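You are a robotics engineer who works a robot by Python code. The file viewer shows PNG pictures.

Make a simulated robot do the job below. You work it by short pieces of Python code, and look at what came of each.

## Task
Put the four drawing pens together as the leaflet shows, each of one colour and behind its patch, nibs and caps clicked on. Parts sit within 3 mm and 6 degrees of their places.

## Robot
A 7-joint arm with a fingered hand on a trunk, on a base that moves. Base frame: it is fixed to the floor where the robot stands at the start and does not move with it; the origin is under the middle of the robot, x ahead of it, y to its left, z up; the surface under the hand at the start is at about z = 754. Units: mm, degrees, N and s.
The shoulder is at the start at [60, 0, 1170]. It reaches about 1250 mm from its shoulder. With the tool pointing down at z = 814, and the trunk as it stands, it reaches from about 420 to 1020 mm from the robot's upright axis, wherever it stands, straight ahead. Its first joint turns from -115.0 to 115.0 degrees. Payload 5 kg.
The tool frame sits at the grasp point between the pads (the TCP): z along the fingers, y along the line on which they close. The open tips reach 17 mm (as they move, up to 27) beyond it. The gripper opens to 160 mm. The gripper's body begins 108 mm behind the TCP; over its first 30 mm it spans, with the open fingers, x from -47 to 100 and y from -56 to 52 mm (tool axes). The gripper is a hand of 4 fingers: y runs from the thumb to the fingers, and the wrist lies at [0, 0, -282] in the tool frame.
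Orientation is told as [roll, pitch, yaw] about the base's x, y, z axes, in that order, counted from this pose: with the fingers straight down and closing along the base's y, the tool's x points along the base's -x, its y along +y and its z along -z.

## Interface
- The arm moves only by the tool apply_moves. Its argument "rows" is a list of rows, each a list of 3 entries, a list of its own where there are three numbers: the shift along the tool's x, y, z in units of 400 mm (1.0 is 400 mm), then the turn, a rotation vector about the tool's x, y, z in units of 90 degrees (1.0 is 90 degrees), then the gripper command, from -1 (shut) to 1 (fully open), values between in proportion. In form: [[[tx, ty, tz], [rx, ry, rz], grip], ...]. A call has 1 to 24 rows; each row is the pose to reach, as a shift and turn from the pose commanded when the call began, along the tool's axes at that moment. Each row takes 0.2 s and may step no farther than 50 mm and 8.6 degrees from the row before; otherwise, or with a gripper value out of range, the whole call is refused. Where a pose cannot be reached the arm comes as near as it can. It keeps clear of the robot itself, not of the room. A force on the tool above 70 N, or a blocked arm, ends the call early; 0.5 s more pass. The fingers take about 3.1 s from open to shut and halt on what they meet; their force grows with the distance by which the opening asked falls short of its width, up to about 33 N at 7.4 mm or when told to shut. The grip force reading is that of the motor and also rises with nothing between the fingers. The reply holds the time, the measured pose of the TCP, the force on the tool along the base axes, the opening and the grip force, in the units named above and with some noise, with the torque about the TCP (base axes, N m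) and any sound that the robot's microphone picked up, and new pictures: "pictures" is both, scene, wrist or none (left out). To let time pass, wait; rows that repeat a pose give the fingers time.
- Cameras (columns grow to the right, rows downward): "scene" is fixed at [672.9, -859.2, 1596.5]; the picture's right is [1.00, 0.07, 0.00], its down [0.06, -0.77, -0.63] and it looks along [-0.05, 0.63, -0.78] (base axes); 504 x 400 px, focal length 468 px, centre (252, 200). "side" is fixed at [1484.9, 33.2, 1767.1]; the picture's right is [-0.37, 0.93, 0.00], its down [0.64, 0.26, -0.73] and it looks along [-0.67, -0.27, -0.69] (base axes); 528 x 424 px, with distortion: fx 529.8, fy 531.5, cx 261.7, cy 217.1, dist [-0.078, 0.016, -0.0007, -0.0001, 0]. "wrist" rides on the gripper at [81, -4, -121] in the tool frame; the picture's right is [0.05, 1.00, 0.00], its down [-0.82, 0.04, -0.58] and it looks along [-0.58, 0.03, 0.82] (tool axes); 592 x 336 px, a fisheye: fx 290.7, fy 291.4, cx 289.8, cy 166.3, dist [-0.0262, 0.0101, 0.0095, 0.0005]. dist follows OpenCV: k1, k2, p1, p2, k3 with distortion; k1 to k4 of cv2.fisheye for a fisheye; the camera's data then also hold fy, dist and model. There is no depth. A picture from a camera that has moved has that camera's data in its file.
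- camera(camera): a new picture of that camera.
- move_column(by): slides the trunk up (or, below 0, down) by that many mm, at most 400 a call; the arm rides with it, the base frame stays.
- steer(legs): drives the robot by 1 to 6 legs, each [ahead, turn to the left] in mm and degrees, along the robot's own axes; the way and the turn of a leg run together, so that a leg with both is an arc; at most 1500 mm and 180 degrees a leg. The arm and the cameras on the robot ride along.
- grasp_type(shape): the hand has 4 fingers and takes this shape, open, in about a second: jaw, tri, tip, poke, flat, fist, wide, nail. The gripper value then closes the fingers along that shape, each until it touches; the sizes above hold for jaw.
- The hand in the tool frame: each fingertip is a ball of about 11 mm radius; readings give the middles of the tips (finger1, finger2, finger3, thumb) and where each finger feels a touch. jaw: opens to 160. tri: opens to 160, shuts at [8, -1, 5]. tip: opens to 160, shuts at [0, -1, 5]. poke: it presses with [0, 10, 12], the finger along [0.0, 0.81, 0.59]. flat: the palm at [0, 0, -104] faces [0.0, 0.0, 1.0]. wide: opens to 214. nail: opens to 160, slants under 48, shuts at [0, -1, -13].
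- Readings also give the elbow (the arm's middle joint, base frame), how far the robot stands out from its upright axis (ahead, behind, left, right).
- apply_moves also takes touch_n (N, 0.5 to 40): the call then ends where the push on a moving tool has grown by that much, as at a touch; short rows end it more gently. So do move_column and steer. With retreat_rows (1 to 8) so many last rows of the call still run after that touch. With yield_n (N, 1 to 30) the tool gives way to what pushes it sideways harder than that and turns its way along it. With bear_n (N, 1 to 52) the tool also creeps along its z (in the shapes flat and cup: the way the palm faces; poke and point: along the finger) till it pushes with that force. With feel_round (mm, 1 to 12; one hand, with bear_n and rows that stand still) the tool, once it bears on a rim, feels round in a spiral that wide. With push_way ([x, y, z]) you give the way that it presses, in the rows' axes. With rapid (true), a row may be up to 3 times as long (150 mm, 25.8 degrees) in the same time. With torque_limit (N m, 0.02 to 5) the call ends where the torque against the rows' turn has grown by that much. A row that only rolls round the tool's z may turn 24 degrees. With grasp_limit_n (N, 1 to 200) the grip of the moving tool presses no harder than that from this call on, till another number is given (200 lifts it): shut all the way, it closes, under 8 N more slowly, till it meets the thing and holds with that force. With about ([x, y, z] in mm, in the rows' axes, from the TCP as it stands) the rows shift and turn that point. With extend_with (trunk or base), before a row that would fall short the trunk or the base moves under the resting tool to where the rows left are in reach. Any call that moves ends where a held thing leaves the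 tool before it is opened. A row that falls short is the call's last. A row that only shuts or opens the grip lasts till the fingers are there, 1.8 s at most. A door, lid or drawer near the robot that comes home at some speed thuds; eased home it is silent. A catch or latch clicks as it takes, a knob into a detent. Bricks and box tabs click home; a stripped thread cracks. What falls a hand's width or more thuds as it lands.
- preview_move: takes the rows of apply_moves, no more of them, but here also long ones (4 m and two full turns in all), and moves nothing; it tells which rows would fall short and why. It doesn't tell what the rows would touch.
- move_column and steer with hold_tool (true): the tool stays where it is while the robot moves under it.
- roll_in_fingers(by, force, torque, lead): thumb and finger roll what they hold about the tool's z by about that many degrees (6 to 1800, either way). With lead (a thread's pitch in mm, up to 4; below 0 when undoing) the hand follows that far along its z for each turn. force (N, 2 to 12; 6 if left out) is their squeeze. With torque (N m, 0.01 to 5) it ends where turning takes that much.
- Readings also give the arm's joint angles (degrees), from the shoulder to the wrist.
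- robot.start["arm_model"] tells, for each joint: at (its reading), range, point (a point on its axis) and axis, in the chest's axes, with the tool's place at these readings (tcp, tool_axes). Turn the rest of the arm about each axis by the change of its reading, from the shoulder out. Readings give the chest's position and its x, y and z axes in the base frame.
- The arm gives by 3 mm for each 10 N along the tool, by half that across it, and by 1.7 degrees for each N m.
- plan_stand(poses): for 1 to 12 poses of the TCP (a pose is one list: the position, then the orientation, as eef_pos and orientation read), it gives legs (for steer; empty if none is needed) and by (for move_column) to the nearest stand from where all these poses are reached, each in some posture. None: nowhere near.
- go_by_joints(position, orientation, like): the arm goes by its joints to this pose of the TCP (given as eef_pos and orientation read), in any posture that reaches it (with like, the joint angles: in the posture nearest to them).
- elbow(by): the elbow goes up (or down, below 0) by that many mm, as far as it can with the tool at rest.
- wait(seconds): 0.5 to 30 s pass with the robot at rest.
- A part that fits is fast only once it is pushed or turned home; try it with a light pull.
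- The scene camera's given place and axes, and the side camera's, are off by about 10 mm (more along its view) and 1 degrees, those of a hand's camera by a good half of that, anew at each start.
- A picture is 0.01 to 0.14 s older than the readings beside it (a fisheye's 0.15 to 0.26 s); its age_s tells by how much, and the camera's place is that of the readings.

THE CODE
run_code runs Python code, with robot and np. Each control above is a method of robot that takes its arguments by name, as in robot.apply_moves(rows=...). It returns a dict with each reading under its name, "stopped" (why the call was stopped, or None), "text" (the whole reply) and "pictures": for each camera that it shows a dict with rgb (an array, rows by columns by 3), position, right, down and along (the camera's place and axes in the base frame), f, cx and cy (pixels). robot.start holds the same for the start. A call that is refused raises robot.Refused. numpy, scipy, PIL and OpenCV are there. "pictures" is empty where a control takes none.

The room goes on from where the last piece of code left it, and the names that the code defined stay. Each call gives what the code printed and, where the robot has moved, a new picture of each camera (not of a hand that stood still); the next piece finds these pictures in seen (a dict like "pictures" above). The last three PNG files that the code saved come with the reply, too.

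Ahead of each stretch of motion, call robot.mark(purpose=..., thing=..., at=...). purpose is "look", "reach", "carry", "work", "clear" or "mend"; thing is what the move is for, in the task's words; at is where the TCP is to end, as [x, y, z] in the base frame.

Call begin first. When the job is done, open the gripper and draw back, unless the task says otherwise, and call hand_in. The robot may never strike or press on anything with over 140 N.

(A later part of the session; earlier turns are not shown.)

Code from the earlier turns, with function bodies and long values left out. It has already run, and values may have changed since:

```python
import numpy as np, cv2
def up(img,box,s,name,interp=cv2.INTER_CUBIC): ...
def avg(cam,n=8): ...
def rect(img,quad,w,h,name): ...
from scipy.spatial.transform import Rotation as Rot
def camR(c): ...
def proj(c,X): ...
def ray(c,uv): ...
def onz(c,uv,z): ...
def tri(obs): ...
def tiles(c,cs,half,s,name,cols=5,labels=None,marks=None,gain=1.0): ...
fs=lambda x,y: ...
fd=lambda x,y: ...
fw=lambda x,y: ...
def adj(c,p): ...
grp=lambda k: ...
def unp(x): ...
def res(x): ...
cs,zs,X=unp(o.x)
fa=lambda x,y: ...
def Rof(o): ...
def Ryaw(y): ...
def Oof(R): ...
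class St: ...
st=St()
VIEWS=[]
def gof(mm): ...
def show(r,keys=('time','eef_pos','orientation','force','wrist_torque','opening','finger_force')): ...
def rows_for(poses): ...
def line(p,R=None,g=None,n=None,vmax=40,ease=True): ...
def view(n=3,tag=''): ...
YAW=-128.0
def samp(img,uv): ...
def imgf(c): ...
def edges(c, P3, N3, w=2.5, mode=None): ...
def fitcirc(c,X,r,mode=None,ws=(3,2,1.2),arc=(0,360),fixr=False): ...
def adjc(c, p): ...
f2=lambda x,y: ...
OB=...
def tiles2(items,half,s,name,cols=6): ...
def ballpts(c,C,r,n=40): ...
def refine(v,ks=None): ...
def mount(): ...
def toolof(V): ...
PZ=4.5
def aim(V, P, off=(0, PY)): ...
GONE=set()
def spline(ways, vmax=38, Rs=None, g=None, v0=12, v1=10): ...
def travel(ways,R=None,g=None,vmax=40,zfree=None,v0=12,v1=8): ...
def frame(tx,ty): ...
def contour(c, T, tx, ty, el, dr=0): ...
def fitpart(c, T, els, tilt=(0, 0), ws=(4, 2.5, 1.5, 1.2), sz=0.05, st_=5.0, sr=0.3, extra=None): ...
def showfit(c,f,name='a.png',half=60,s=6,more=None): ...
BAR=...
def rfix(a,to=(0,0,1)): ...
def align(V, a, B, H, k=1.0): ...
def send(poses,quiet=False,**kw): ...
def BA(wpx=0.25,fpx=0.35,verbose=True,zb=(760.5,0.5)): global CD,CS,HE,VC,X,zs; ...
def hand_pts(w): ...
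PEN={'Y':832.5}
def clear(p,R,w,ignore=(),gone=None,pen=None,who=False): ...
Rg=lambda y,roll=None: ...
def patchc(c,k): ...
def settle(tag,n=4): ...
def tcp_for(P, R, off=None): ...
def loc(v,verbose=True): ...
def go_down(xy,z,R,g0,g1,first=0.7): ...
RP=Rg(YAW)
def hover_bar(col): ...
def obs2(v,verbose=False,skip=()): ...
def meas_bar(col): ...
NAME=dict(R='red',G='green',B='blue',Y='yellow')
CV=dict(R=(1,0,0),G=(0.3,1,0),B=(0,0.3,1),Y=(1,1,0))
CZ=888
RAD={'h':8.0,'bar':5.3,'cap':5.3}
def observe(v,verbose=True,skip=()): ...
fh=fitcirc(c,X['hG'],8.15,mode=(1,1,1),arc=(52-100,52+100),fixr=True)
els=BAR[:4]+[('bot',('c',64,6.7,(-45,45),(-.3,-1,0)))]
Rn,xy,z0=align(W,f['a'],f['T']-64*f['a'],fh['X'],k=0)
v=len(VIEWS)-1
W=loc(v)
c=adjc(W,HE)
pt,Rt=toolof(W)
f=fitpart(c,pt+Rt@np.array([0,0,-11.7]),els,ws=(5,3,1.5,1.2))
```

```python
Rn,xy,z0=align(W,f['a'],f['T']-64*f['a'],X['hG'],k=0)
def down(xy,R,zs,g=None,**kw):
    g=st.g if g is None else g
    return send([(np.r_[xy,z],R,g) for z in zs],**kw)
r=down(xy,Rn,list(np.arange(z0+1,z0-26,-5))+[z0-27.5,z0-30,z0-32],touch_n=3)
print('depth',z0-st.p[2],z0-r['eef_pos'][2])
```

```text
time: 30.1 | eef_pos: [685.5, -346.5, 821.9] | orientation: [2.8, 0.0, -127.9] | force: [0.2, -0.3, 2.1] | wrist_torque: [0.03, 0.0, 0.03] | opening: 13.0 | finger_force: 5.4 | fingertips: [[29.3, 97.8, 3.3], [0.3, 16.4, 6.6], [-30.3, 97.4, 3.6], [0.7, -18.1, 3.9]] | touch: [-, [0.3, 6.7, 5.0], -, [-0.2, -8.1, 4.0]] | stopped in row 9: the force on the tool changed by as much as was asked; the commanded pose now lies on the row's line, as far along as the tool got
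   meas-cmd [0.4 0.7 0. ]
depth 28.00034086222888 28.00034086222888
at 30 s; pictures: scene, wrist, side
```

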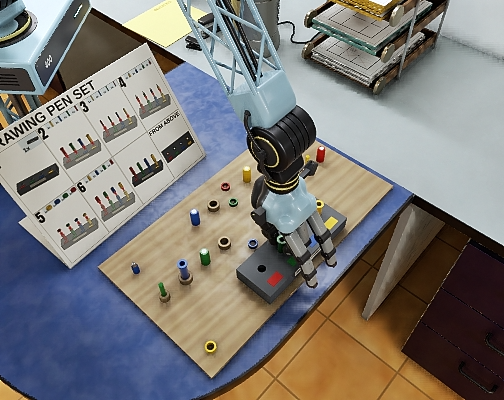

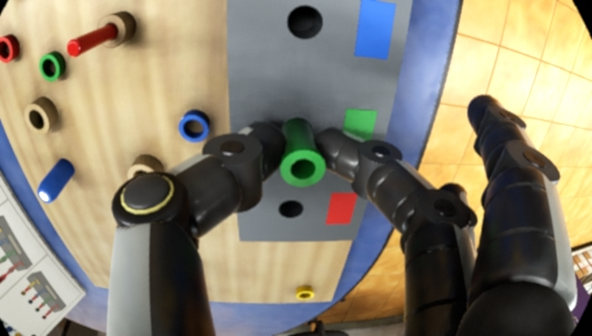

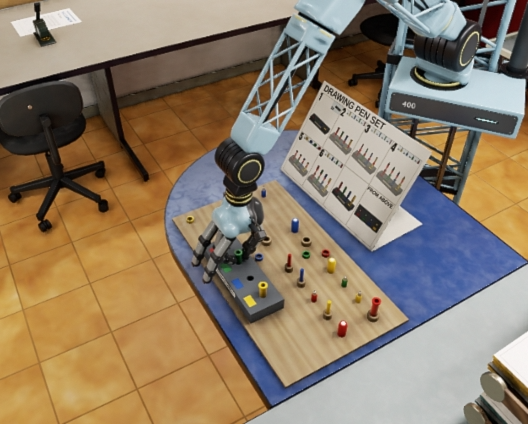

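```python
PEN['G']=832.5; GONE.add('hG')
KIND=dict(bar='barrel',ref='refill',nib='nib',rin='ring',cap='cap')
nm=lambda k:NAME[k[3]]+' '+KIND[k[:3]]
def pathcheck(ps,w,ignore=()):
    P=[(st.p,st.R)]+[(p,R) for p,R,g in ps]; best=(1e9,'')
    for (a,Ra),(b,Rb) in zip(P[:-1],P[1:]):
        for t in (0.33,0.66,1.0):
            Rm=Ra@Rot.from_rotvec(t*Rot.from_matrix(Ra.T@Rb).as_rotvec()).as_matrix(); q=a+(b-a)*t
            if q[2]<st.p[2]+12 and np.linalg.norm(q[:2]-st.p[:2])<2: continue
            d=clear(q,Rm,w,ignore,who=True)
            if d[0]<best[0]: best=d+(q.round(0).tolist(),)
    return best
def reach(prev,k,yaw,w_rel,w,zp,zt,gap=25,roll=None):
    robot.mark(purpose='clear',thing=nm(prev),at=[float(st.p[0]),float(st.p[1]),zt])
    send([(st.p,st.R,gof(w_rel))],quiet=True)
    R=Rg(yaw,roll); ph=tcp_for([*X[k][:2],X[k][2]+gap],R)
    robot.mark(purpose='reach',thing=nm(k),at=[float(a) for a in tcp_for([*X[k][:2],zp],R)])
    ps=travel([[*st.p[:2],zt],[*ph[:2],zt],ph] if zt>ph[2]+6 else [[*st.p[:2],zt],ph],R,gof(w),zfree=(min(35,zt-st.p[2]-8),0))
    d=pathcheck(ps,w,('h'+prev[3],k)); print('rows',len(ps),'clearance',d); assert d[0]>4
    send(ps); V=settle('pre '+k); obs2(len(VIEWS)-1); return loc(len(VIEWS)-1)
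def grasp(W,k,P,zp,w0,w1,force,py=0.0,px=0.0):
    pt,Rt=toolof(W); pg=W['cmd'][0]+(np.r_[P[:2],zp]-(pt+Rt@np.array([px,py,PZ])))
    print('correction',(pg-st.p).round(1),'clearance',clear(pg,st.R,w1,(k,'col'+k),who=True))
    r=send(go_down(pg[:2],pg[2],st.R,w0,w1)+[(pg,st.R,-1)],grasp_limit_n=force); GONE.add(k); return r
k='barB'; W=reach('barG',k,-128,32,34,807.8,875)
f=fitcirc(adjc(W,HE),X[k],5.4,mode=(1,1,1)); print(f['X']-X[k],f['r'],f['rms']); assert np.linalg.norm(f['X']-X[k])<2.5
r=grasp(W,k,f['X'],807.8,34,28,10); assert 9<r['opening']<17
V=view(2,'grip '+k); up(V['rgb'],(170,40,430,260),4,'b.png')
W,f,fh=hover_bar('B')
```

```text
rows 10 clearance (23.4, 'holder', [685.0, -347.0, 840.0])
time: 34.4 | eef_pos: [493.0, -406.8, 851.5] | orientation: [2.8, 0.0, -127.9] | force: [0.5, 0.3, -0.5] | wrist_torque: [0.02, 0.02, 0.01] | opening: 33.1 | finger_force: 0.0 | fingertips: [[30.3, 124.0, -15.0], [0.4, 27.4, 5.7], [-30.2, 124.5, -15.0], [-0.5, -29.6, 3.8]]
   meas-cmd [-0.6 -0.5 -2.2]
view 11 pre barB cam in tool [  80.8   -4.5 -121.6]
marks ['barB', 'capG']
loc 2 marks corr [-0.67 -0.17 -0.39  0.    0.02 -0.01] tool-cmd [-2.45  0.57 -0.36]
[-0.03953412 -0.11693709  0.        ] 5.3692352145207 0.07798247399757363
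correction [  2.7  -0.9 -41.1] clearance (27.8, 'holder')
time: 37.8 | eef_pos: [494.6, -407.6, 813.1] | orientation: [2.8, 0.0, -127.9] | force: [0.8, -0.5, -0.4] | wrist_torque: [0.01, -0.01, -0.01] | opening: 12.1 | finger_force: 9.7 | fingertips: [[29.6, 107.4, -0.9], [-0.4, 16.6, 5.6], [-30.1, 106.8, -1.3], [-0.4, -17.5, 3.4]] | touch: [-, [-0.2, 8.1, 4.7], -, [0.3, -7.2, 3.9]]
   meas-cmd [-1.7 -0.4  0.4]
view 12 grip barB cam in tool [  81.8   -4.2 -120.5]
[[496.0, -407.0, 825.0], [496.0, -407.0, 850.0], [504.0, -404.0, 885.0], [539.0, -387.0, 888.0], [575.0, -369.0, 888.0], [611.0, -352.0, 888.0], [647.0, -335.0, 888.0], [683.0, -317.0, 888.0], [713.0, -303.0, 888.0], [721.0, -299.0, 871.0], [721.0, -299.0, 863.0]]
time: 40.5 | eef_pos: [721.2, -299.1, 862.9] | orientation: [2.5, -0.1, -128.1] | force: [0.2, 0.7, 0.1] | wrist_torque: [-0.01, 0.0, 0.01] | opening: 12.0 | finger_force: 10.2 | fingertips: [[29.7, 97.1, 4.0], [-0.4, 16.6, 5.6], [-29.5, 103.0, 2.9], [-0.4, -17.5, 3.4]] | touch: [-, [0.3, 8.1, 5.2], -, [0.1, -6.3, 4.2]]
   meas-cmd [ 0.3 -0.  -0.1]
view 13 hover barB cam in tool [  80.5   -4.4 -120.3]
marks ['hR', 'pR', 'pB']
loc 3 marks corr [-1.03  0.12 -0.11 -0.01  0.04  0.01] tool-cmd [-1.41 -0.1   0.59]
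hole-map [ 0.06 -0.15  0.  ] in tool [ 0.92 -1.71 65.26]
top [ -0.36   1.55 -12.22] bottom [-0.67 -2.53 51.64] [ 0.93 -0.31] {'b': -0.04, 'bore': -0.05, 'bot': -0.0, 'fl': -0.13} [0.09, 0.12, 0.19, 0.08, 0.32]
at 41 s; pictures: scene, wrist, side, b.png, a.png
```

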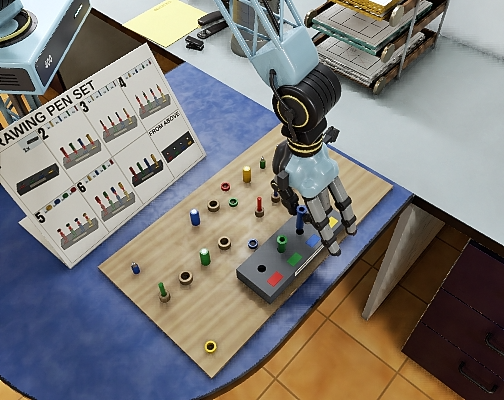

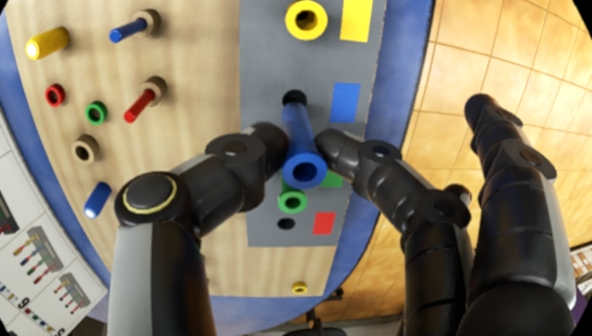

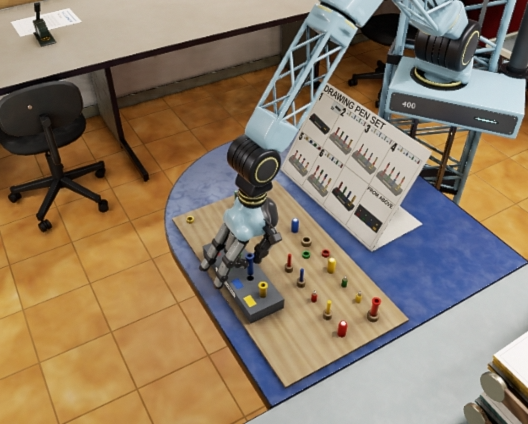

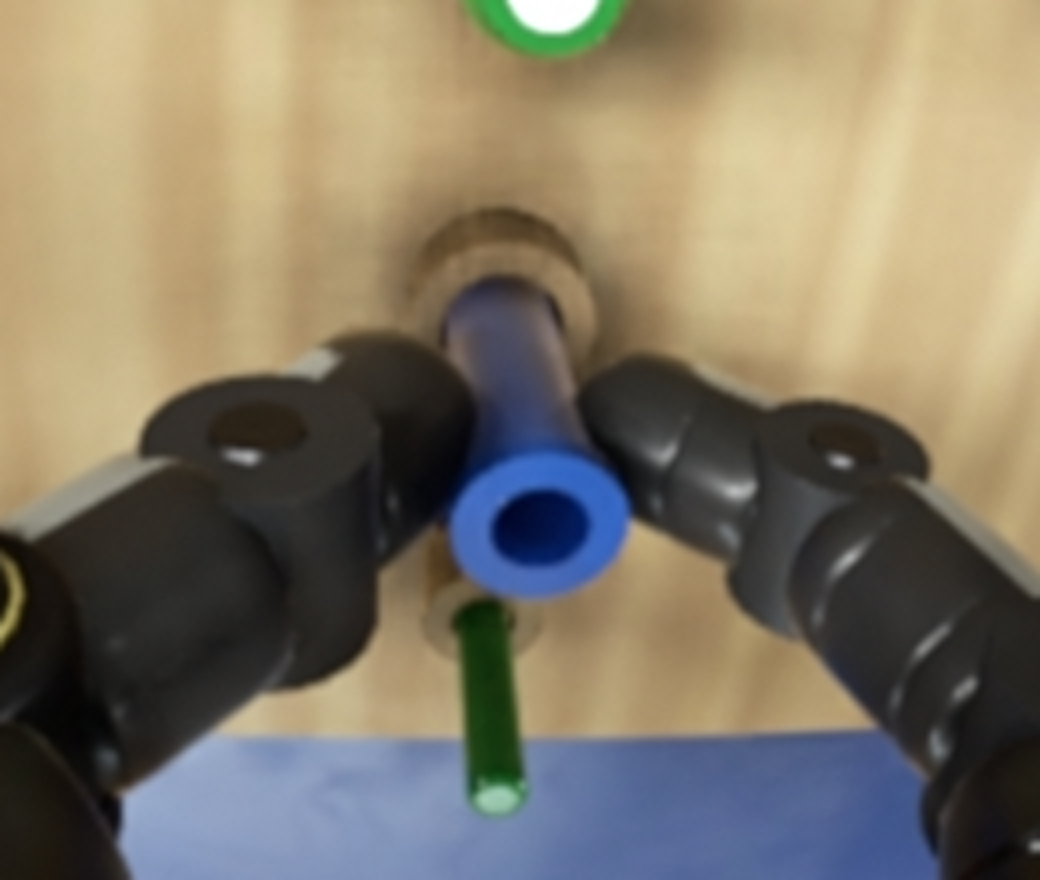

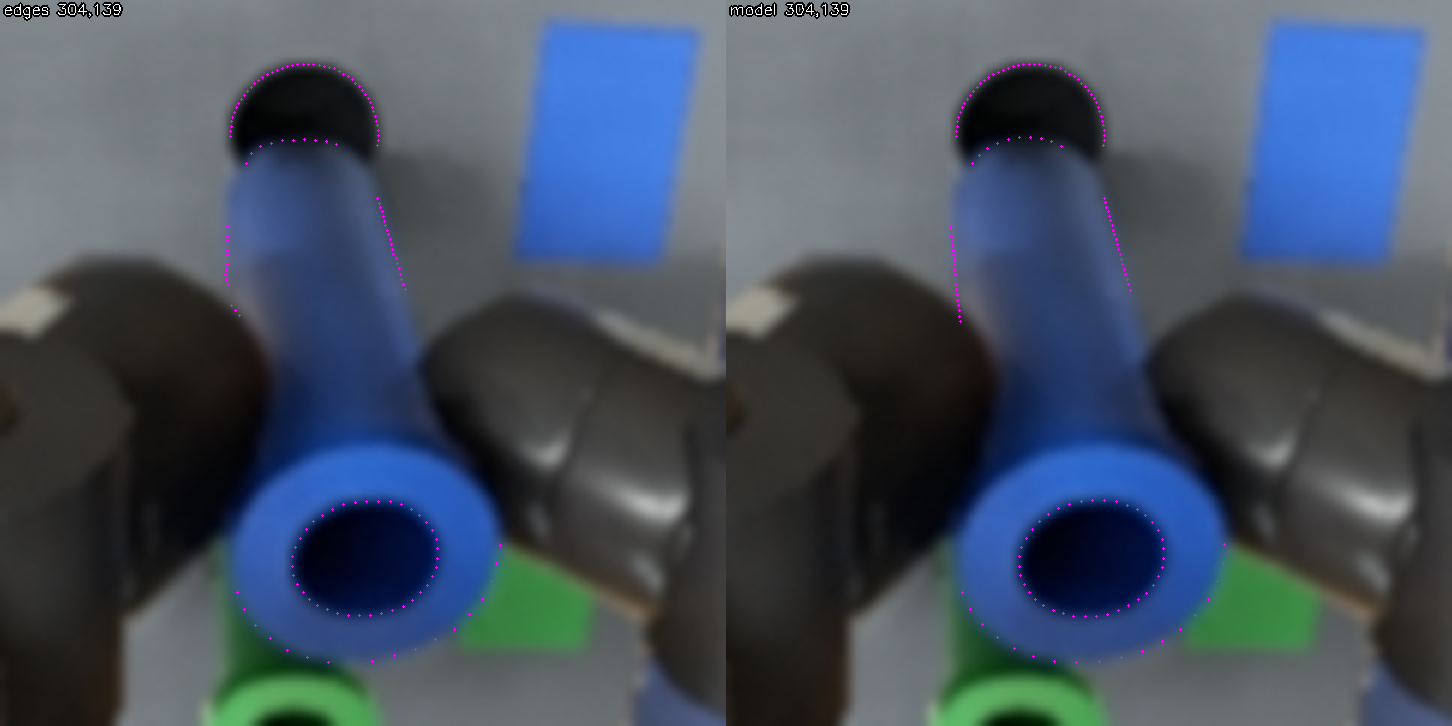

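```python
def put_bar(W,f,fh):
    Rn,xy,z0=align(W,f['a'],f['T']-64*f['a'],fh['X'],k=1); print(Oof(Rn).round(1),(xy-st.p[:2]).round(1),z0)
    r=down(xy,Rn,[z0+8,z0+3]+list(np.arange(z0-2,z0-26,-5))+[z0-26,z0-28.5,z0-30.5,z0-32],touch_n=3)
    print('depth',z0-r['eef_pos'][2]); return z0-r['eef_pos'][2]
OB[13]['hB']=tuple(fh['uv'])
d=put_bar(W,f,fh)
```

```text
[   3.5    0.3 -128. ] [1.3 0.6] 849.4324773798777
time: 43.7 | eef_pos: [720.7, -297.7, 821.2] | orientation: [3.6, 0.1, -128.0] | force: [0.8, 0.1, 1.4] | wrist_torque: [0.0, -0.01, -0.01] | opening: 12.3 | finger_force: 9.7 | fingertips: [[29.7, 97.1, 4.0], [-0.4, 16.6, 5.6], [-29.5, 103.0, 2.9], [-0.4, -17.5, 3.4]] | touch: [-, [0.2, 8.1, 5.8], -, [-0.2, -7.4, 4.3]] | stopped in row 11: the force on the tool changed by as much as was asked; the commanded pose now lies on the row's line, as far along as the tool got
   meas-cmd [-1.5  0.7  0. ]
depth 28.23247737987765
at 44 s; pictures: scene, wrist, side
```

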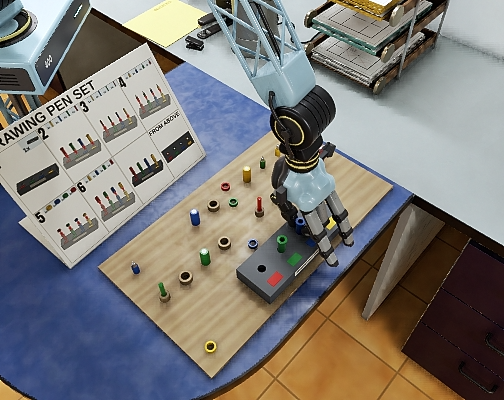

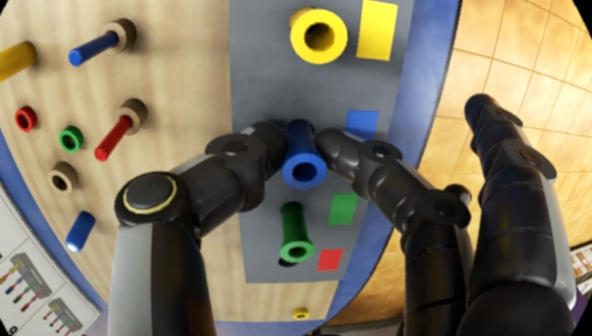

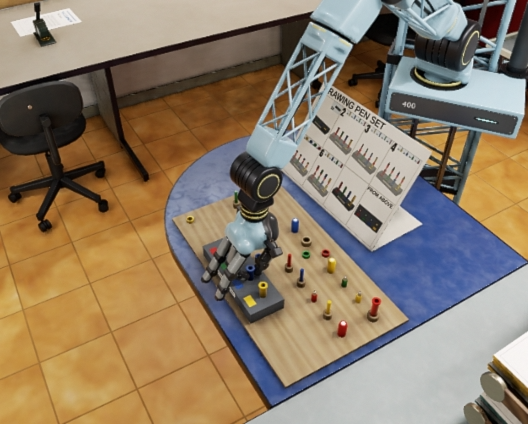

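```python
PEN['B']=833.5; GONE.add('hB'); CZ=897
k='barR'; W=reach('barB',k,-86,32,34,807.8,875)
f=fitcirc(adjc(W,HE),X[k],5.4,mode=(1,1,1)); print(f['X']-X[k],f['r'],f['rms']); assert np.linalg.norm(f['X']-X[k])<3 and abs(f['r']-5.4)<0.4
r=grasp(W,k,f['X'],807.8,34,28,10,py=0.3); assert 9<r['opening']<17
V=view(2,'grip '+k); up(V['rgb'],(170,40,430,260),4,'b.png')
W,f,fh=hover_bar('R')
```

```text
rows 12 clearance (23.8, 'holder', [722.0, -298.0, 841.0])
time: 48.6 | eef_pos: [698.7, 1.1, 855.6] | orientation: [2.6, 0.3, -86.1] | force: [-0.4, 0.2, 0.1] | wrist_torque: [0.01, 0.0, -0.01] | opening: 33.4 | finger_force: 0.2 | fingertips: [[30.2, 124.5, -14.9], [0.6, 27.0, 6.3], [-30.4, 122.9, -13.0], [0.5, -30.0, 3.4]]
   meas-cmd [-0.4  1.5  1.9]
view 14 pre barR cam in tool [  81.3   -5.2 -119.4]
marks ['barR', 'pY']
loc 2 marks corr [ 0.07 -0.85  0.11 -0.04 -0.    0.03] tool-cmd [-1.38  0.51  1.9 ]
[0.13654256 0.01263722 0.        ] 5.343807960835183 0.10392572911131417
correction [  1.6  -0.5 -43.4] clearance (19.0, 'capR')
time: 51.7 | eef_pos: [699.7, 0.5, 810.0] | orientation: [2.6, 0.3, -86.2] | force: [0.2, -0.3, 0.2] | wrist_torque: [0.02, 0.01, -0.02] | opening: 12.9 | finger_force: 9.6 | fingertips: [[30.3, 119.2, -10.2], [-0.4, 16.2, 6.3], [-29.9, 116.6, -6.9], [0.5, -16.6, 3.2]] | touch: [-, [0.1, 8.3, 5.3], -, [-1.0, -6.7, 4.2]]
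   meas-cmd [-1.   1.4 -0.4]
view 15 grip barR cam in tool [  81.2   -4.5 -121.4]
[[701.0, -1.0, 822.0], [701.0, -1.0, 845.0], [701.0, -1.0, 880.0], [697.0, -30.0, 897.0], [692.0, -67.0, 897.0], [687.0, -104.0, 897.0], [681.0, -141.0, 897.0], [676.0, -178.0, 897.0], [671.0, -215.0, 897.0], [666.0, -252.0, 897.0], [661.0, -289.0, 897.0], [656.0, -326.0, 897.0], [651.0, -363.0, 897.0], [647.0, -391.0, 890.0], [647.0, -393.0, 870.0], [647.0, -393.0, 863.0]]
time: 55.3 | eef_pos: [645.7, -393.1, 862.8] | orientation: [2.4, 0.0, -127.9] | force: [1.0, 0.8, -0.8] | wrist_torque: [0.04, -0.01, 0.01] | opening: 12.4 | finger_force: 10.2 | fingertips: [[30.6, 93.5, 4.4], [-0.4, 16.2, 6.3], [-30.4, 99.3, 2.6], [0.5, -16.6, 3.2]] | touch: [-, [-0.2, 9.0, 4.6], -, [-0.5, -7.2, 4.5]]
   meas-cmd [-1.1 -0.2 -0.2]
view 16 hover barR cam in tool [  80.7   -4.6 -121. ]
marks ['capG', 'capB', 'pR']
loc 3 marks corr [-0.36 -1.    0.05 -0.01  0.04  0.04] tool-cmd [-2.55 -0.53  1.15]
hole-map [ 0.15 -0.16  0.  ] in tool [ 1.88 -0.74 65.85]
top [ -1.11   2.39 -12.2 ] bottom [-1.29 -1.92 51.66] [ 1.14 -0.78] {'b': 0.03, 'bore': 0.09, 'bot': -0.01, 'fl': -0.14} [0.07, 0.06, 0.1, 0.04, 0.18]
at 56 s; pictures: scene, wrist, side, b.png, a.png
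```

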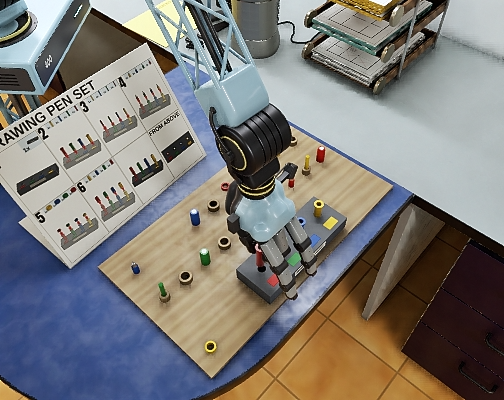

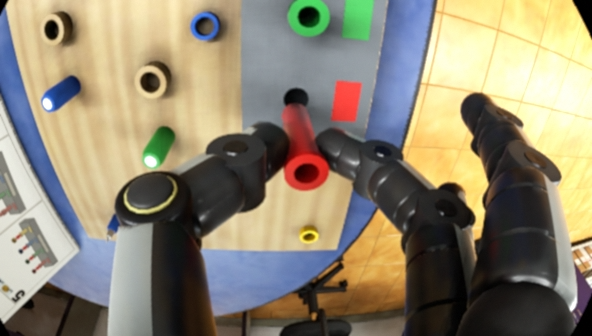

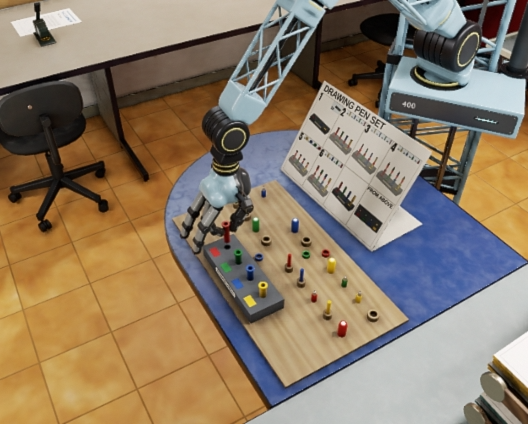

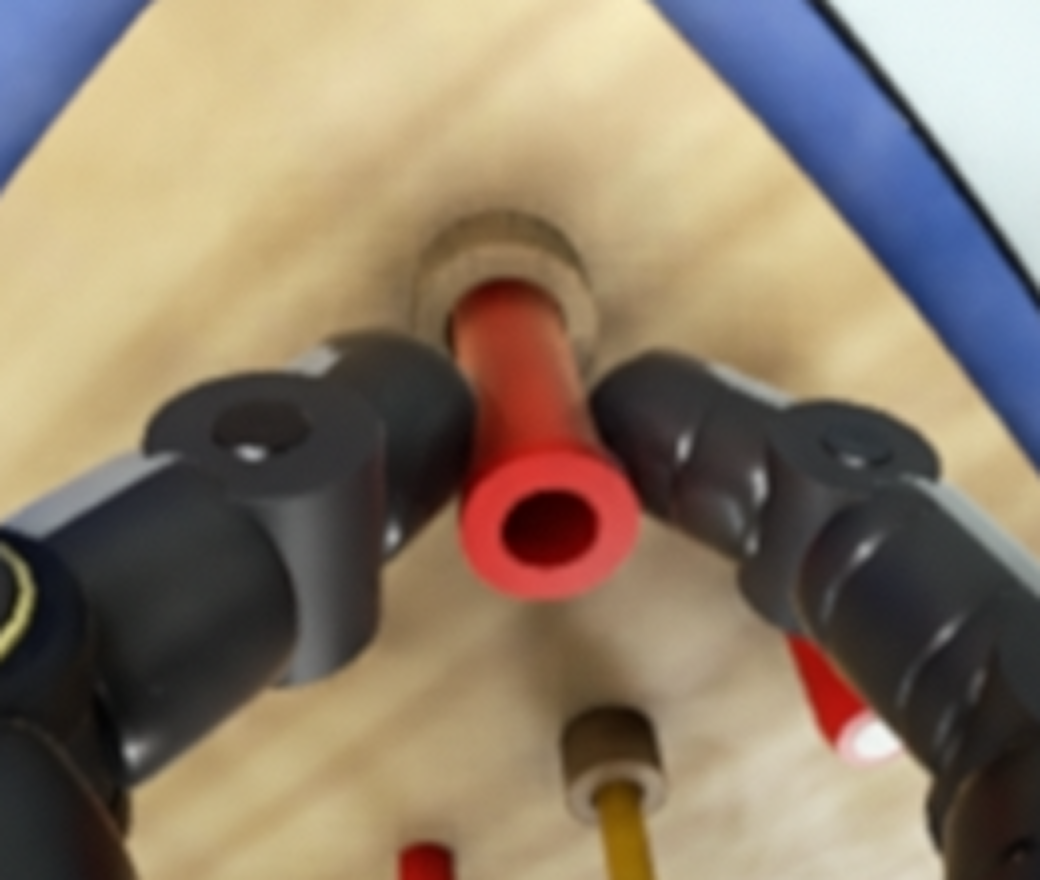

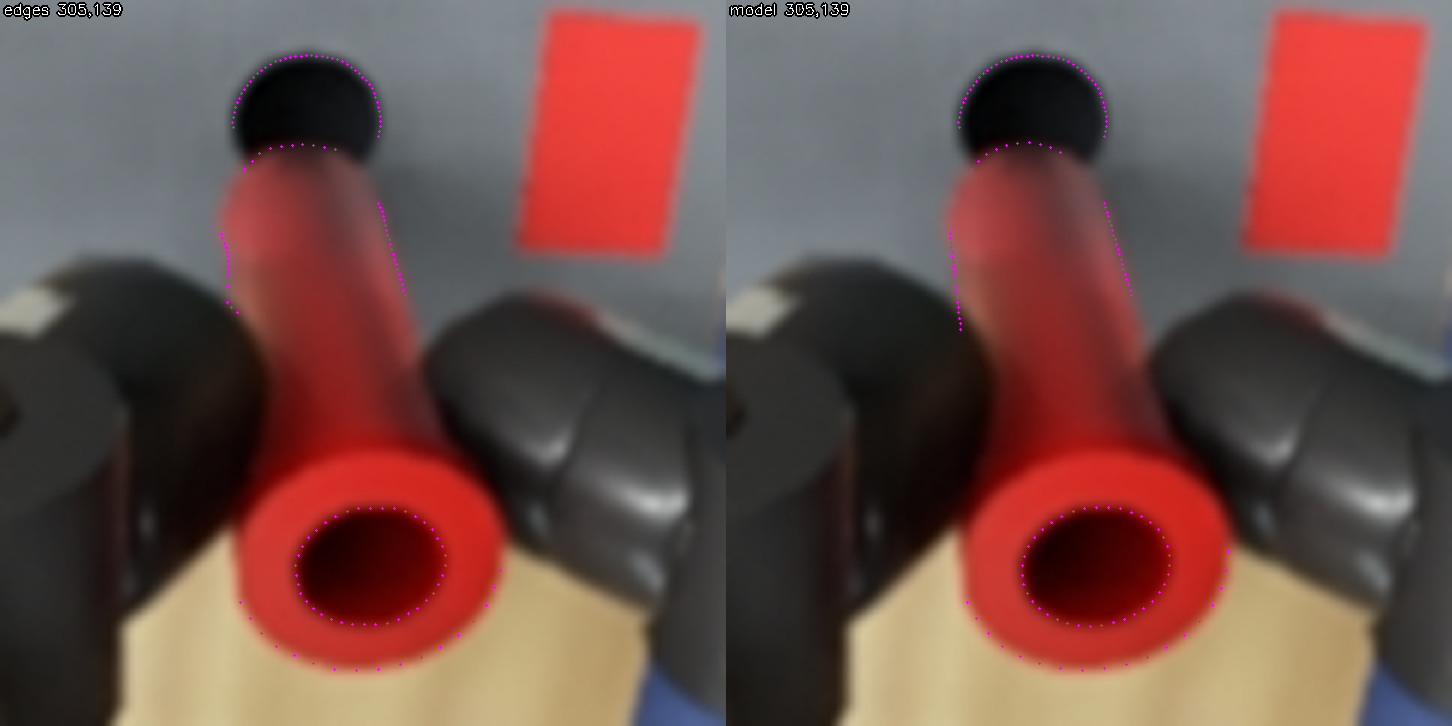

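```python
OB[16]['hR']=tuple(fh['uv'])
c=adjc(W,HE); pt,Rt=toolof(W)
f=fitpart(c,pt+Rt@np.array([0,2,-13.0]),BAR[:4]+[('bot',('c',64,6.7,(-45,45),(-1,0,0)))],ws=(5,3,1.5,1.2))
d=put_bar(W,f,fh)
BA()
print({k:X[k].round(1).tolist() for k in X if k[0]!='p'})
```

```text
[   3.9    0.3 -128. ] [2.1 1.6] 848.0667883971822
time: 58.5 | eef_pos: [648.2, -389.8, 821.3] | orientation: [3.9, 0.3, -128.0] | force: [-1.2, -1.0, 1.7] | wrist_torque: [0.01, 0.0, 0.02] | opening: 12.5 | finger_force: 10.1 | fingertips: [[30.6, 93.5, 4.4], [-0.4, 16.2, 6.3], [-30.4, 99.3, 2.6], [0.5, -16.6, 3.2]] | touch: [-, [0.2, 8.1, 4.8], -, [-0.2, -7.0, 3.8]] | stopped in row 10: the force on the tool changed by as much as was asked; the commanded pose now lies on the row's line, as far along as the tool got
   meas-cmd [-0.8  1.6  0. ]
depth 26.766788397182268
HE [-6.18  0.48  4.55 -0.75  0.29  0.21] sd [0.5  0.74 0.87 0.07 0.08 0.08] S [ 4.38 -5.63  6.2  -0.51  0.88 -0.  ] D [ 2.31 -0.23  0.96 -0.23  0.56 -0.4 ]
{'bar': 824.3, 'brd': 760.5, 'cap': 802.7, 'hol': 798.3, 'nib': 795.7, 'ref': 817.6, 'rin': 770.3}
view corr {8: [-0.27, -0.65, -0.23, -0.01, -0.0, -0.04], 9: [0.74, -0.02, -0.37, 0.0, -0.04, -0.01], 10: [-0.71, -0.25, -0.49, -0.02, -0.01, -0.05], 11: [-0.17, -0.07, -0.1, -0.0, 0.01, -0.0], 13: [-0.5, 0.51, 0.04, 0.01, 0.03, 0.0], 14: [0.11, -0.14, 0.33, -0.03, -0.01, 0.03], 16: [0.01, -0.59, 0.25, -0.01, 0.01, 0.05]}
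rms px [0.18, 0.21, 0.07, 0.08, 0.08, 0.03, 0.07, 0.06, 0.06, 0.11, 0.11, 0.11, 0.04, 0.07, 0.09, 0.07]
{'hR': [647.5, -392.9, 798.3], 'hG': [684.5, -345.9, 798.3], 'hB': [721.5, -298.9, 798.3], 'hY': [758.5, -251.7, 798.3], 'barR': [699.8, 0.2, 824.3], 'barG': [527.4, -220.0, 824.3], 'barB': [494.4, -406.8, 824.3], 'barY': [563.4, -319.2, 824.3], 'refR': [632.3, -231.2, 817.6], 'refG': [460.0, -449.7, 817.6], 'refB': [666.6, -187.3, 817.6], 'refY': [736.1, -99.3, 817.6], 'nibR': [700.9, -143.6, 795.7], 'nibG': [630.4, -87.9, 795.7], 'nibB': [389.7, -395.3, 795.7], 'nibY': [665.0, -44.1, 795.7], 'rinR': [547.8, -160.4, 770.3], 'rinG': [570.7, -206.1, 770.3], 'rinB': [623.9, -315.7, 770.3], 'rinY': [563.2, -545.0, 770.3], 'capR': [770.0, -55.7, 802.7], 'capG': [528.8, -363.0, 802.7], 'capB': [492.7, -263.8, 802.7], 'capY': [596.1, -132.3, 802.7], 'c1': [305.5, -388.9, 760.5], 'c2': [675.1, 81.0, 760.5], 'c3': [939.7, -128.1, 760.5], 'c4': [571.1, -598.0, 760.5]}
at 58 s; pictures: scene, wrist, side
```

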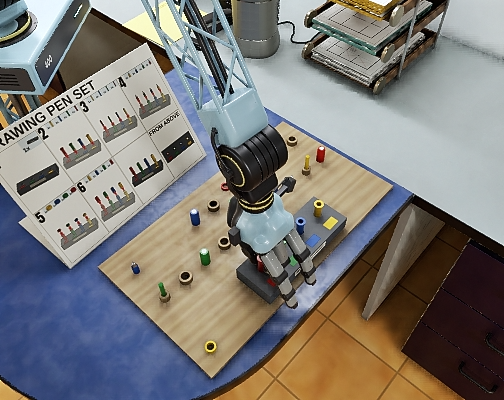

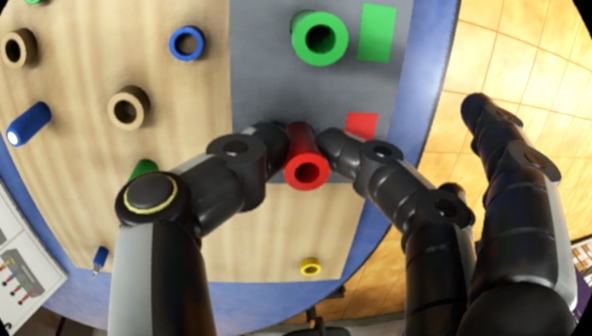

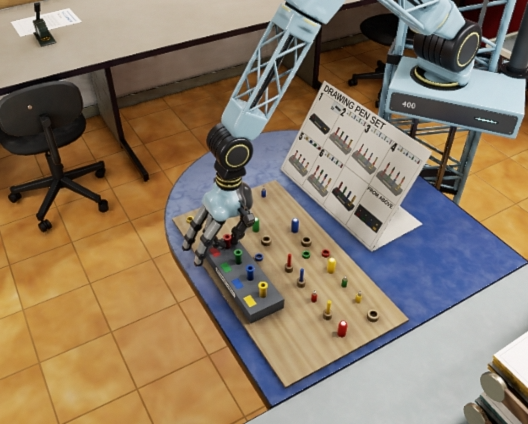

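```python
PEN['R']=834; GONE.add('hR')
for c_ in 'YGB': PEN[c_]=834
def yawscan(k,zp,w,gone=None,pen=None,roll=None,rng=range(-270,1,6)):
    return ' '.join(f"{y}:{clear(tcp_for([*X[k][:2],zp],Rg(y,roll)),Rg(y,roll),w,(k,'col'+k),gone,pen):.0f}" for y in rng)
gone=set(GONE)
for k in ('refG','refY','refB','refR'):
    print(k,yawscan(k,810.5,22,gone,roll=4)); gone.add(k)
cur=seen['wrist']
tiles2([(VIEWS[13],(306,20),'Y',None),(VIEWS[16],(308,17),'G',None),(cur,(320,38),'G',None),(VIEWS[6],(150,26),'nibR',None),(VIEWS[6],(62,42),'nibG',None),(VIEWS[12],(292,230),'refG',None)],32,7,'a.png',3)
```

```text
refG -270:20 -264:27 -258:28 -252:27 -246:26 -240:25 -234:24 -228:24 -222:24 -216:24 -210:24 -204:24 -198:25 -192:26 -186:27 -180:28 -174:30 -168:31 -162:33 -156:35 -150:37 -144:39 -138:39 -132:38 -126:38 -120:39 -114:40 -108:40 -102:38 -96:36 -90:33 -84:31 -78:22 -72:13 -66:5 -60:1 -54:1 -48:5 -42:11 -36:13 -30:6 -24:2 -18:1 -12:4 -6:11 0:20
refY -270:13 -264:8 -258:7 -252:9 -246:7 -240:-2 -234:-5 -228:-2 -222:7 -216:7 -210:0 -204:-5 -198:-4 -192:5 -186:6 -180:9 -174:17 -168:15 -162:8 -156:7 -150:6 -144:11 -138:18 -132:26 -126:35 -120:36 -114:34 -108:32 -102:30 -96:27 -90:25 -84:22 -78:20 -72:17 -66:15 -60:13 -54:11 -48:10 -42:10 -36:9 -30:10 -24:11 -18:12 -12:14 -6:16 0:19
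refB -270:14 -264:23 -258:19 -252:15 -246:11 -240:8 -234:4 -228:2 -222:1 -216:0 -210:1 -204:3 -198:6 -192:7 -186:5 -180:3 -174:-7 -168:-9 -162:-8 -156:3 -150:-5 -144:-12 -138:-12 -132:-5 -126:4 -120:-2 -114:-12 -108:-12 -102:-8 -96:2 -90:4 -84:4 -78:7 -72:12 -66:10 -60:7 -54:4 -48:2 -42:1 -36:1 -30:2 -24:4 -18:6 -12:9 -6:9 0:7
refR -270:20 -264:23 -258:26 -252:26 -246:21 -240:20 -234:22 -228:26 -222:26 -216:26 -210:26 -204:18 -198:11 -192:7 -186:5 -180:1 -174:-8 -168:-8 -162:-5 -156:1 -150:-9 -144:-12 -138:-12 -132:-1 -126:4 -120:-6 -114:-12 -108:-12 -102:-5 -96:1 -90:-8 -84:-8 -78:-5 -72:4 -66:6 -60:9 -54:9 -48:12 -42:18 -36:20 -30:13 -24:9 -18:9 -12:8 -6:2 0:0
at 58 s; pictures: a.png
```

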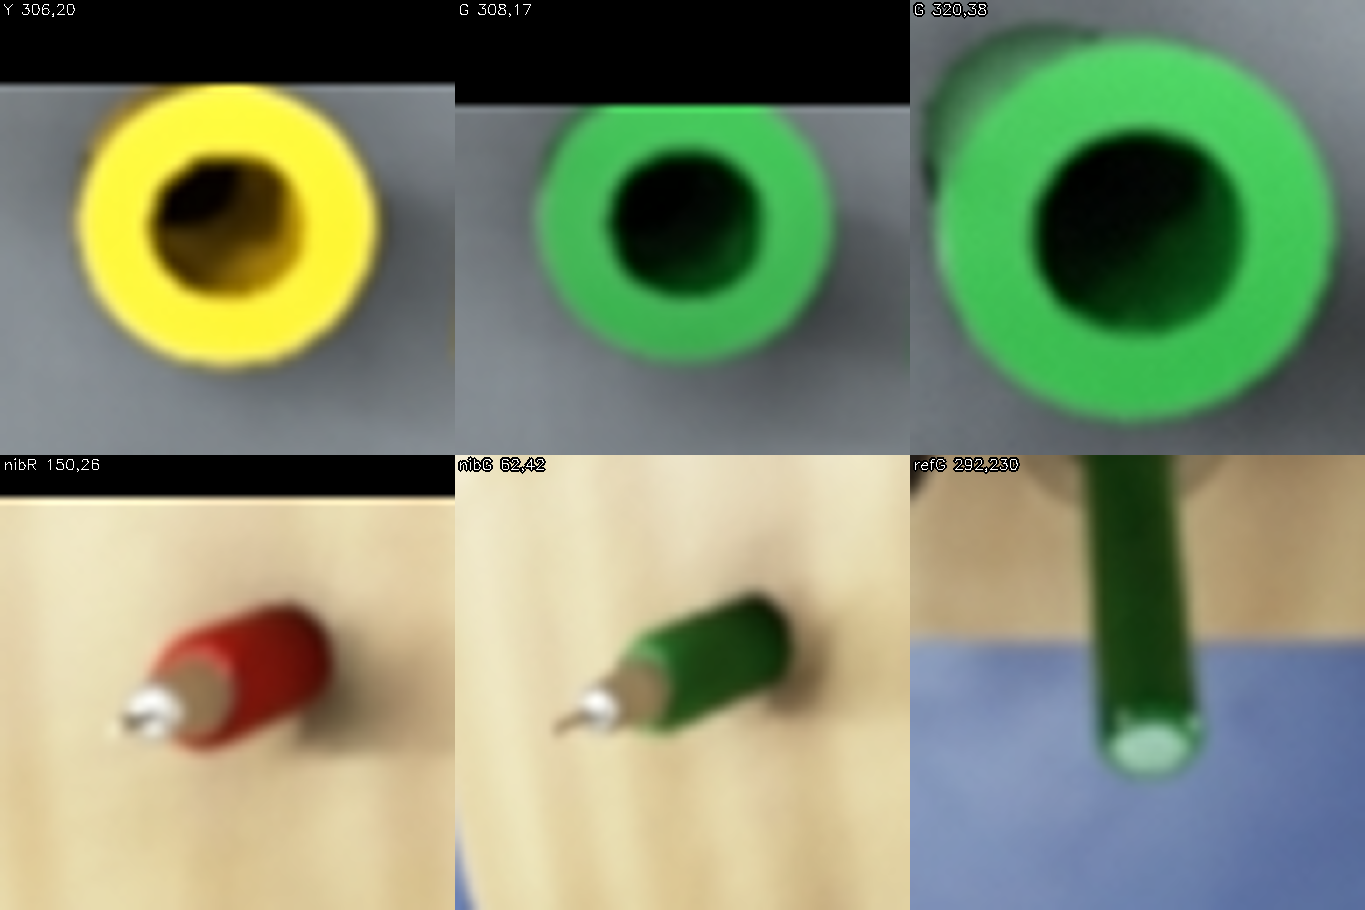

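```python
k='refG'; W=reach('barR',k,-128,32,24,810.5,872,gap=24,roll=4)
c=adjc(W,HE)
REFS=[('top',('c',0.8,4.0,(100,260),None)),('b',('s',3,36,4.0,1,None)),('b',('s',3,36,4.0,-1,None))]
f=fitpart(c,X[k],REFS,st_=1.0,ws=(4,2,1.5,1.2)); print(f['T']-X[k],f['tilt'],f['dr'],f['rms'])
showfit(c,f,half=40,s=8)
Sn=adj(avg('scene',3),CS); Dn=adj(avg('side',3),CD)
for c_ in 'RGBY':
    o=[]
    for cc in (Sn,Dn):
        q=fitcirc(cc,[*X['h'+c_][:2],834],5,mode=(1,1,1),ws=(1.5,1,1)); o.append((cc,q['uv']))
    print(c_,(tri(o)-X['h'+c_]).round(2))
```

```text
rows 10 clearance (22.4, 'holder', [649.0, -391.0, 839.0])
time: 62.9 | eef_pos: [459.0, -449.5, 846.3] | orientation: [3.9, 0.3, -128.0] | force: [-1.1, 0.0, 0.4] | wrist_torque: [0.03, 0.0, 0.03] | opening: 23.4 | finger_force: 0.0 | fingertips: [[30.2, 121.5, -10.8], [0.4, 22.5, 6.1], [-29.9, 121.8, -13.1], [-0.4, -25.1, 4.2]]
   meas-cmd [-0.5 -0.2  0.2]
view 17 pre refG cam in tool [  81.2   -4.5 -120.4]
marks []
loc 0 marks corr [ 0.18 -0.16 -0.39  0.    0.    0.  ] tool-cmd [-0.28  0.25  0.62]
[ 9.67276925e-01 -2.02545566e+00  2.70819402e-04] [0.23196691 0.34891953] {'b': 0.23, 'top': 0.48} [0.09, 0.04, 0.08]
R [-0.64  0.21 37.22]
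G [ 0.32  0.19 36.33]
B [-0.86 -0.15 35.94]
Y [-0.52 -0.28 35.88]
at 63 s; pictures: scene, wrist, side, a.png
```

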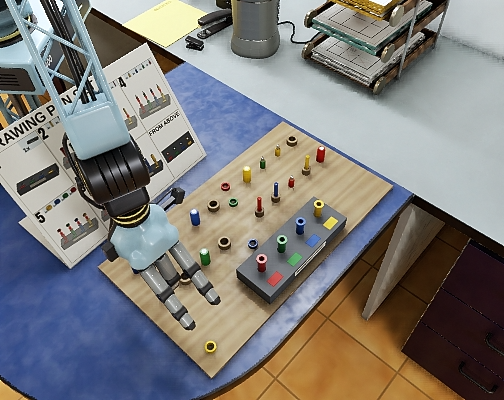

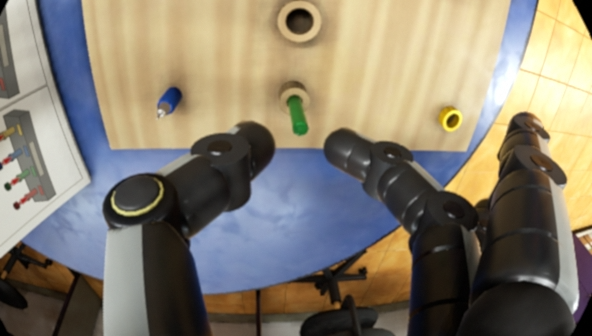

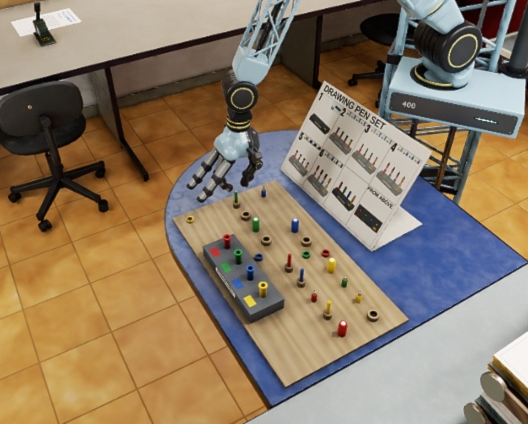

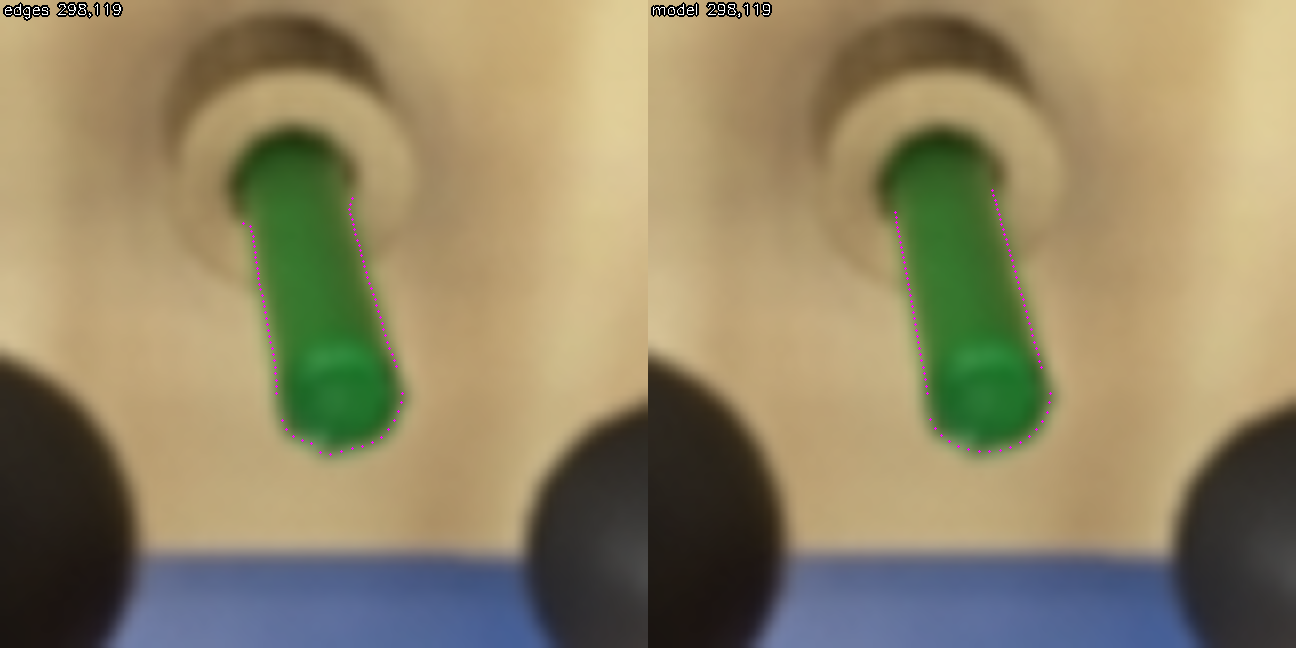

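```python
T0=f['T'].copy()
for zt_ in (817.6,819,820.5):
    ff=fitpart(c,[*T0[:2],zt_],[('top',('c',0.8,4.4,(100,260),None)),('b',('s',3,34,4.25,1,None)),('b',('s',3,34,4.25,-1,None))],st_=1.0,ws=(4,2,1.5,1.2)); print(zt_,ff['T'].round(2),ff['tilt'].round(2))
fb=fitpart(c,[*T0[:2],760.5],[('b',('c',0,10,(-75,75),None))],st_=0.01,ws=(4,2,1.5,1.2),sr=1); print('collar foot',fb['T'].round(2),fb['dr'])
for zc in (774.5,776.5,778.5):
    ft=fitpart(c,[*T0[:2],zc],[('b',('c',0,10,(-75,75),(-1,-1,-1))),('i',('c',0,5.2,(-85,85),(1,1,1)))],st_=0.01,ws=(4,2,1.5,1.2),sr=1); print('collar top',ft['T'].round(2),ft['dr'])
showfit(c,ft,half=40,s=8,more=fb['e'])
# the same refill in the earlier view from the blue barrel
c12=adjc(loc(11),HE); c17=c
for zt_ in (817.6,819,820.5):
    ff=fitpart(c12,[*T0[:2],zt_],[('top',('c',0.8,4.4,(100,260),None)),('b',('s',3,30,4.25,1,None)),('b',('s',3,30,4.25,-1,None))],st_=1.0,ws=(4,2,1.5,1.2)); print(zt_,ff['T'].round(2),ff['tilt'].round(2),ff['rms'])
```

```text
817.6 [ 460.98 -451.74  817.6 ] [0.25 0.39]
819 [ 461.29 -451.02  819.  ] [0.27 0.43]
820.5 [ 461.62 -450.25  820.5 ] [0.26 0.39]
collar foot [ 460.55 -452.5   760.5 ] {'b': 0.57}
collar top [ 460.38 -453.11  774.5 ] {'b': 0.59, 'i': 0.24}
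collar top [ 460.72 -452.31  776.5 ] {'b': 0.48, 'i': 0.18}
collar top [ 461.06 -451.51  778.5 ] {'b': 0.37, 'i': 0.13}
loc 2 marks corr [-0.13 -0.1  -0.11  0.    0.01 -0.  ] tool-cmd [-1.88  0.64 -0.08]
817.6 [ 459.49 -451.03  817.6 ] [-0.07  0.39] [0.08, 0.09, 0.09]
819 [ 460.12 -449.96  819.  ] [-0.06  0.4 ] [0.08, 0.09, 0.09]
820.5 [ 460.8  -448.81  820.5 ] [-0.05  0.41] [0.08, 0.09, 0.09]
at 63 s; pictures: a.png
```

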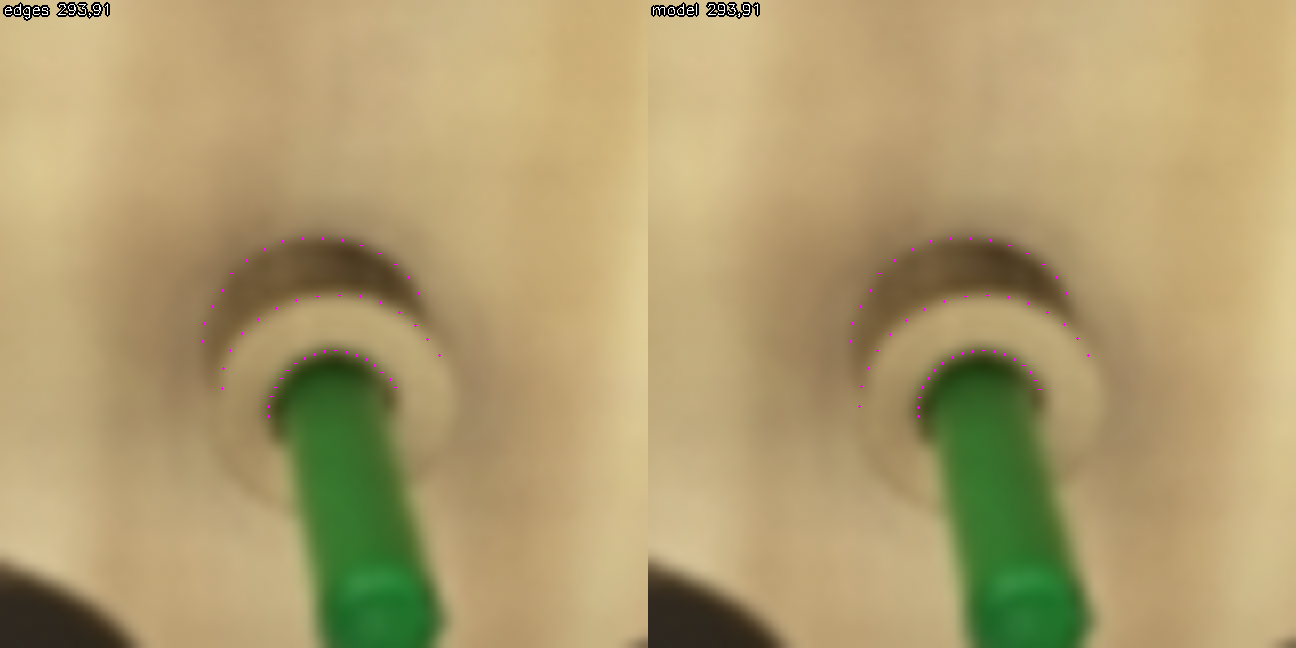

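```python
ZB=834.3; LR=56.5; ZR=760.5+LR
r=grasp(W,k,np.array([460.8,-452.0]),809.5,24,19,8,py=0.0)
V=view(2,'grip '+k); up(V['rgb'],(220,70,380,200),6,'b.png')
assert 2<r['opening']<10
def hover_over(k,zfoot,below,R,zc,zend):
    # below: how far the part's foot hangs under the pinch
    h=X['h'+k[3]]; ph=tcp_for([h[0],h[1],zfoot+below],R,0)+np.array([1.3,-0.3,0])
    robot.mark(purpose='carry',thing=nm(k),at=[float(ph[0]),float(ph[1]),zend])
    zc=max(zc,ph[2]+14)
    ps=travel([[*st.p[:2],zc],[*ph[:2],zc],ph],R,zfree=(min(60,zc-st.p[2]-15),8))
    d=pathcheck(ps,12,('h'+k[3],k,'col'+k)); print('rows',len(ps),'clearance',d); assert d[0]>4
    send(ps); V=settle('hover '+k); v=len(VIEWS)-1; obs2(v); return loc(v)
W=hover_over(k,ZB+12,49,Rg(YAW,4),912,850)
up(W['rgb'],(220,50,380,200),6,'a.png')
```

```text
correction [  1.4  -2.8 -32.7] clearance (40.2, 'nibB')
time: 66.1 | eef_pos: [459.9, -451.9, 813.9] | orientation: [4.1, 0.1, -128.0] | force: [-0.8, -0.2, 0.4] | wrist_torque: [-0.02, -0.02, 0.01] | opening: 5.8 | finger_force: 8.5 | fingertips: [[29.9, 109.1, -2.0], [-0.4, 11.8, 5.9], [-29.2, 110.0, -3.3], [-0.3, -15.2, 4.2]] | touch: [-, [-1.2, 4.6, 4.7], -, [-0.8, -5.4, 5.1]]
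   meas-cmd [-0.9  0.2  0.5]
view 18 grip refG cam in tool [  80.6   -4.7 -120.1]
rows 12 clearance (54.5, 'colbarB', [461.0, -452.0, 832.0])
time: 69.0 | eef_pos: [684.8, -344.7, 900.1] | orientation: [4.1, 0.0, -128.0] | force: [-1.4, 0.5, -0.2] | wrist_torque: [-0.02, 0.0, 0.0] | opening: 5.9 | finger_force: 8.3 | fingertips: [[30.0, 95.2, 3.5], [-0.4, 11.8, 5.9], [-29.7, 94.6, 5.1], [-0.3, -15.2, 4.2]] | touch: [-, [-1.5, 4.5, 5.0], -, [-1.1, -5.3, 5.2]]
   meas-cmd [-0.7  1.3  0.3]
view 19 hover refG cam in tool [  81.    -2.1 -119.5]
marks ['capB', 'pG']
loc 2 marks corr [-0.92  0.85  0.17  0.03  0.06 -0.01] tool-cmd [-0.8   1.01  1.22]
at 69 s; pictures: scene, wrist, side, b.png, a.png
```

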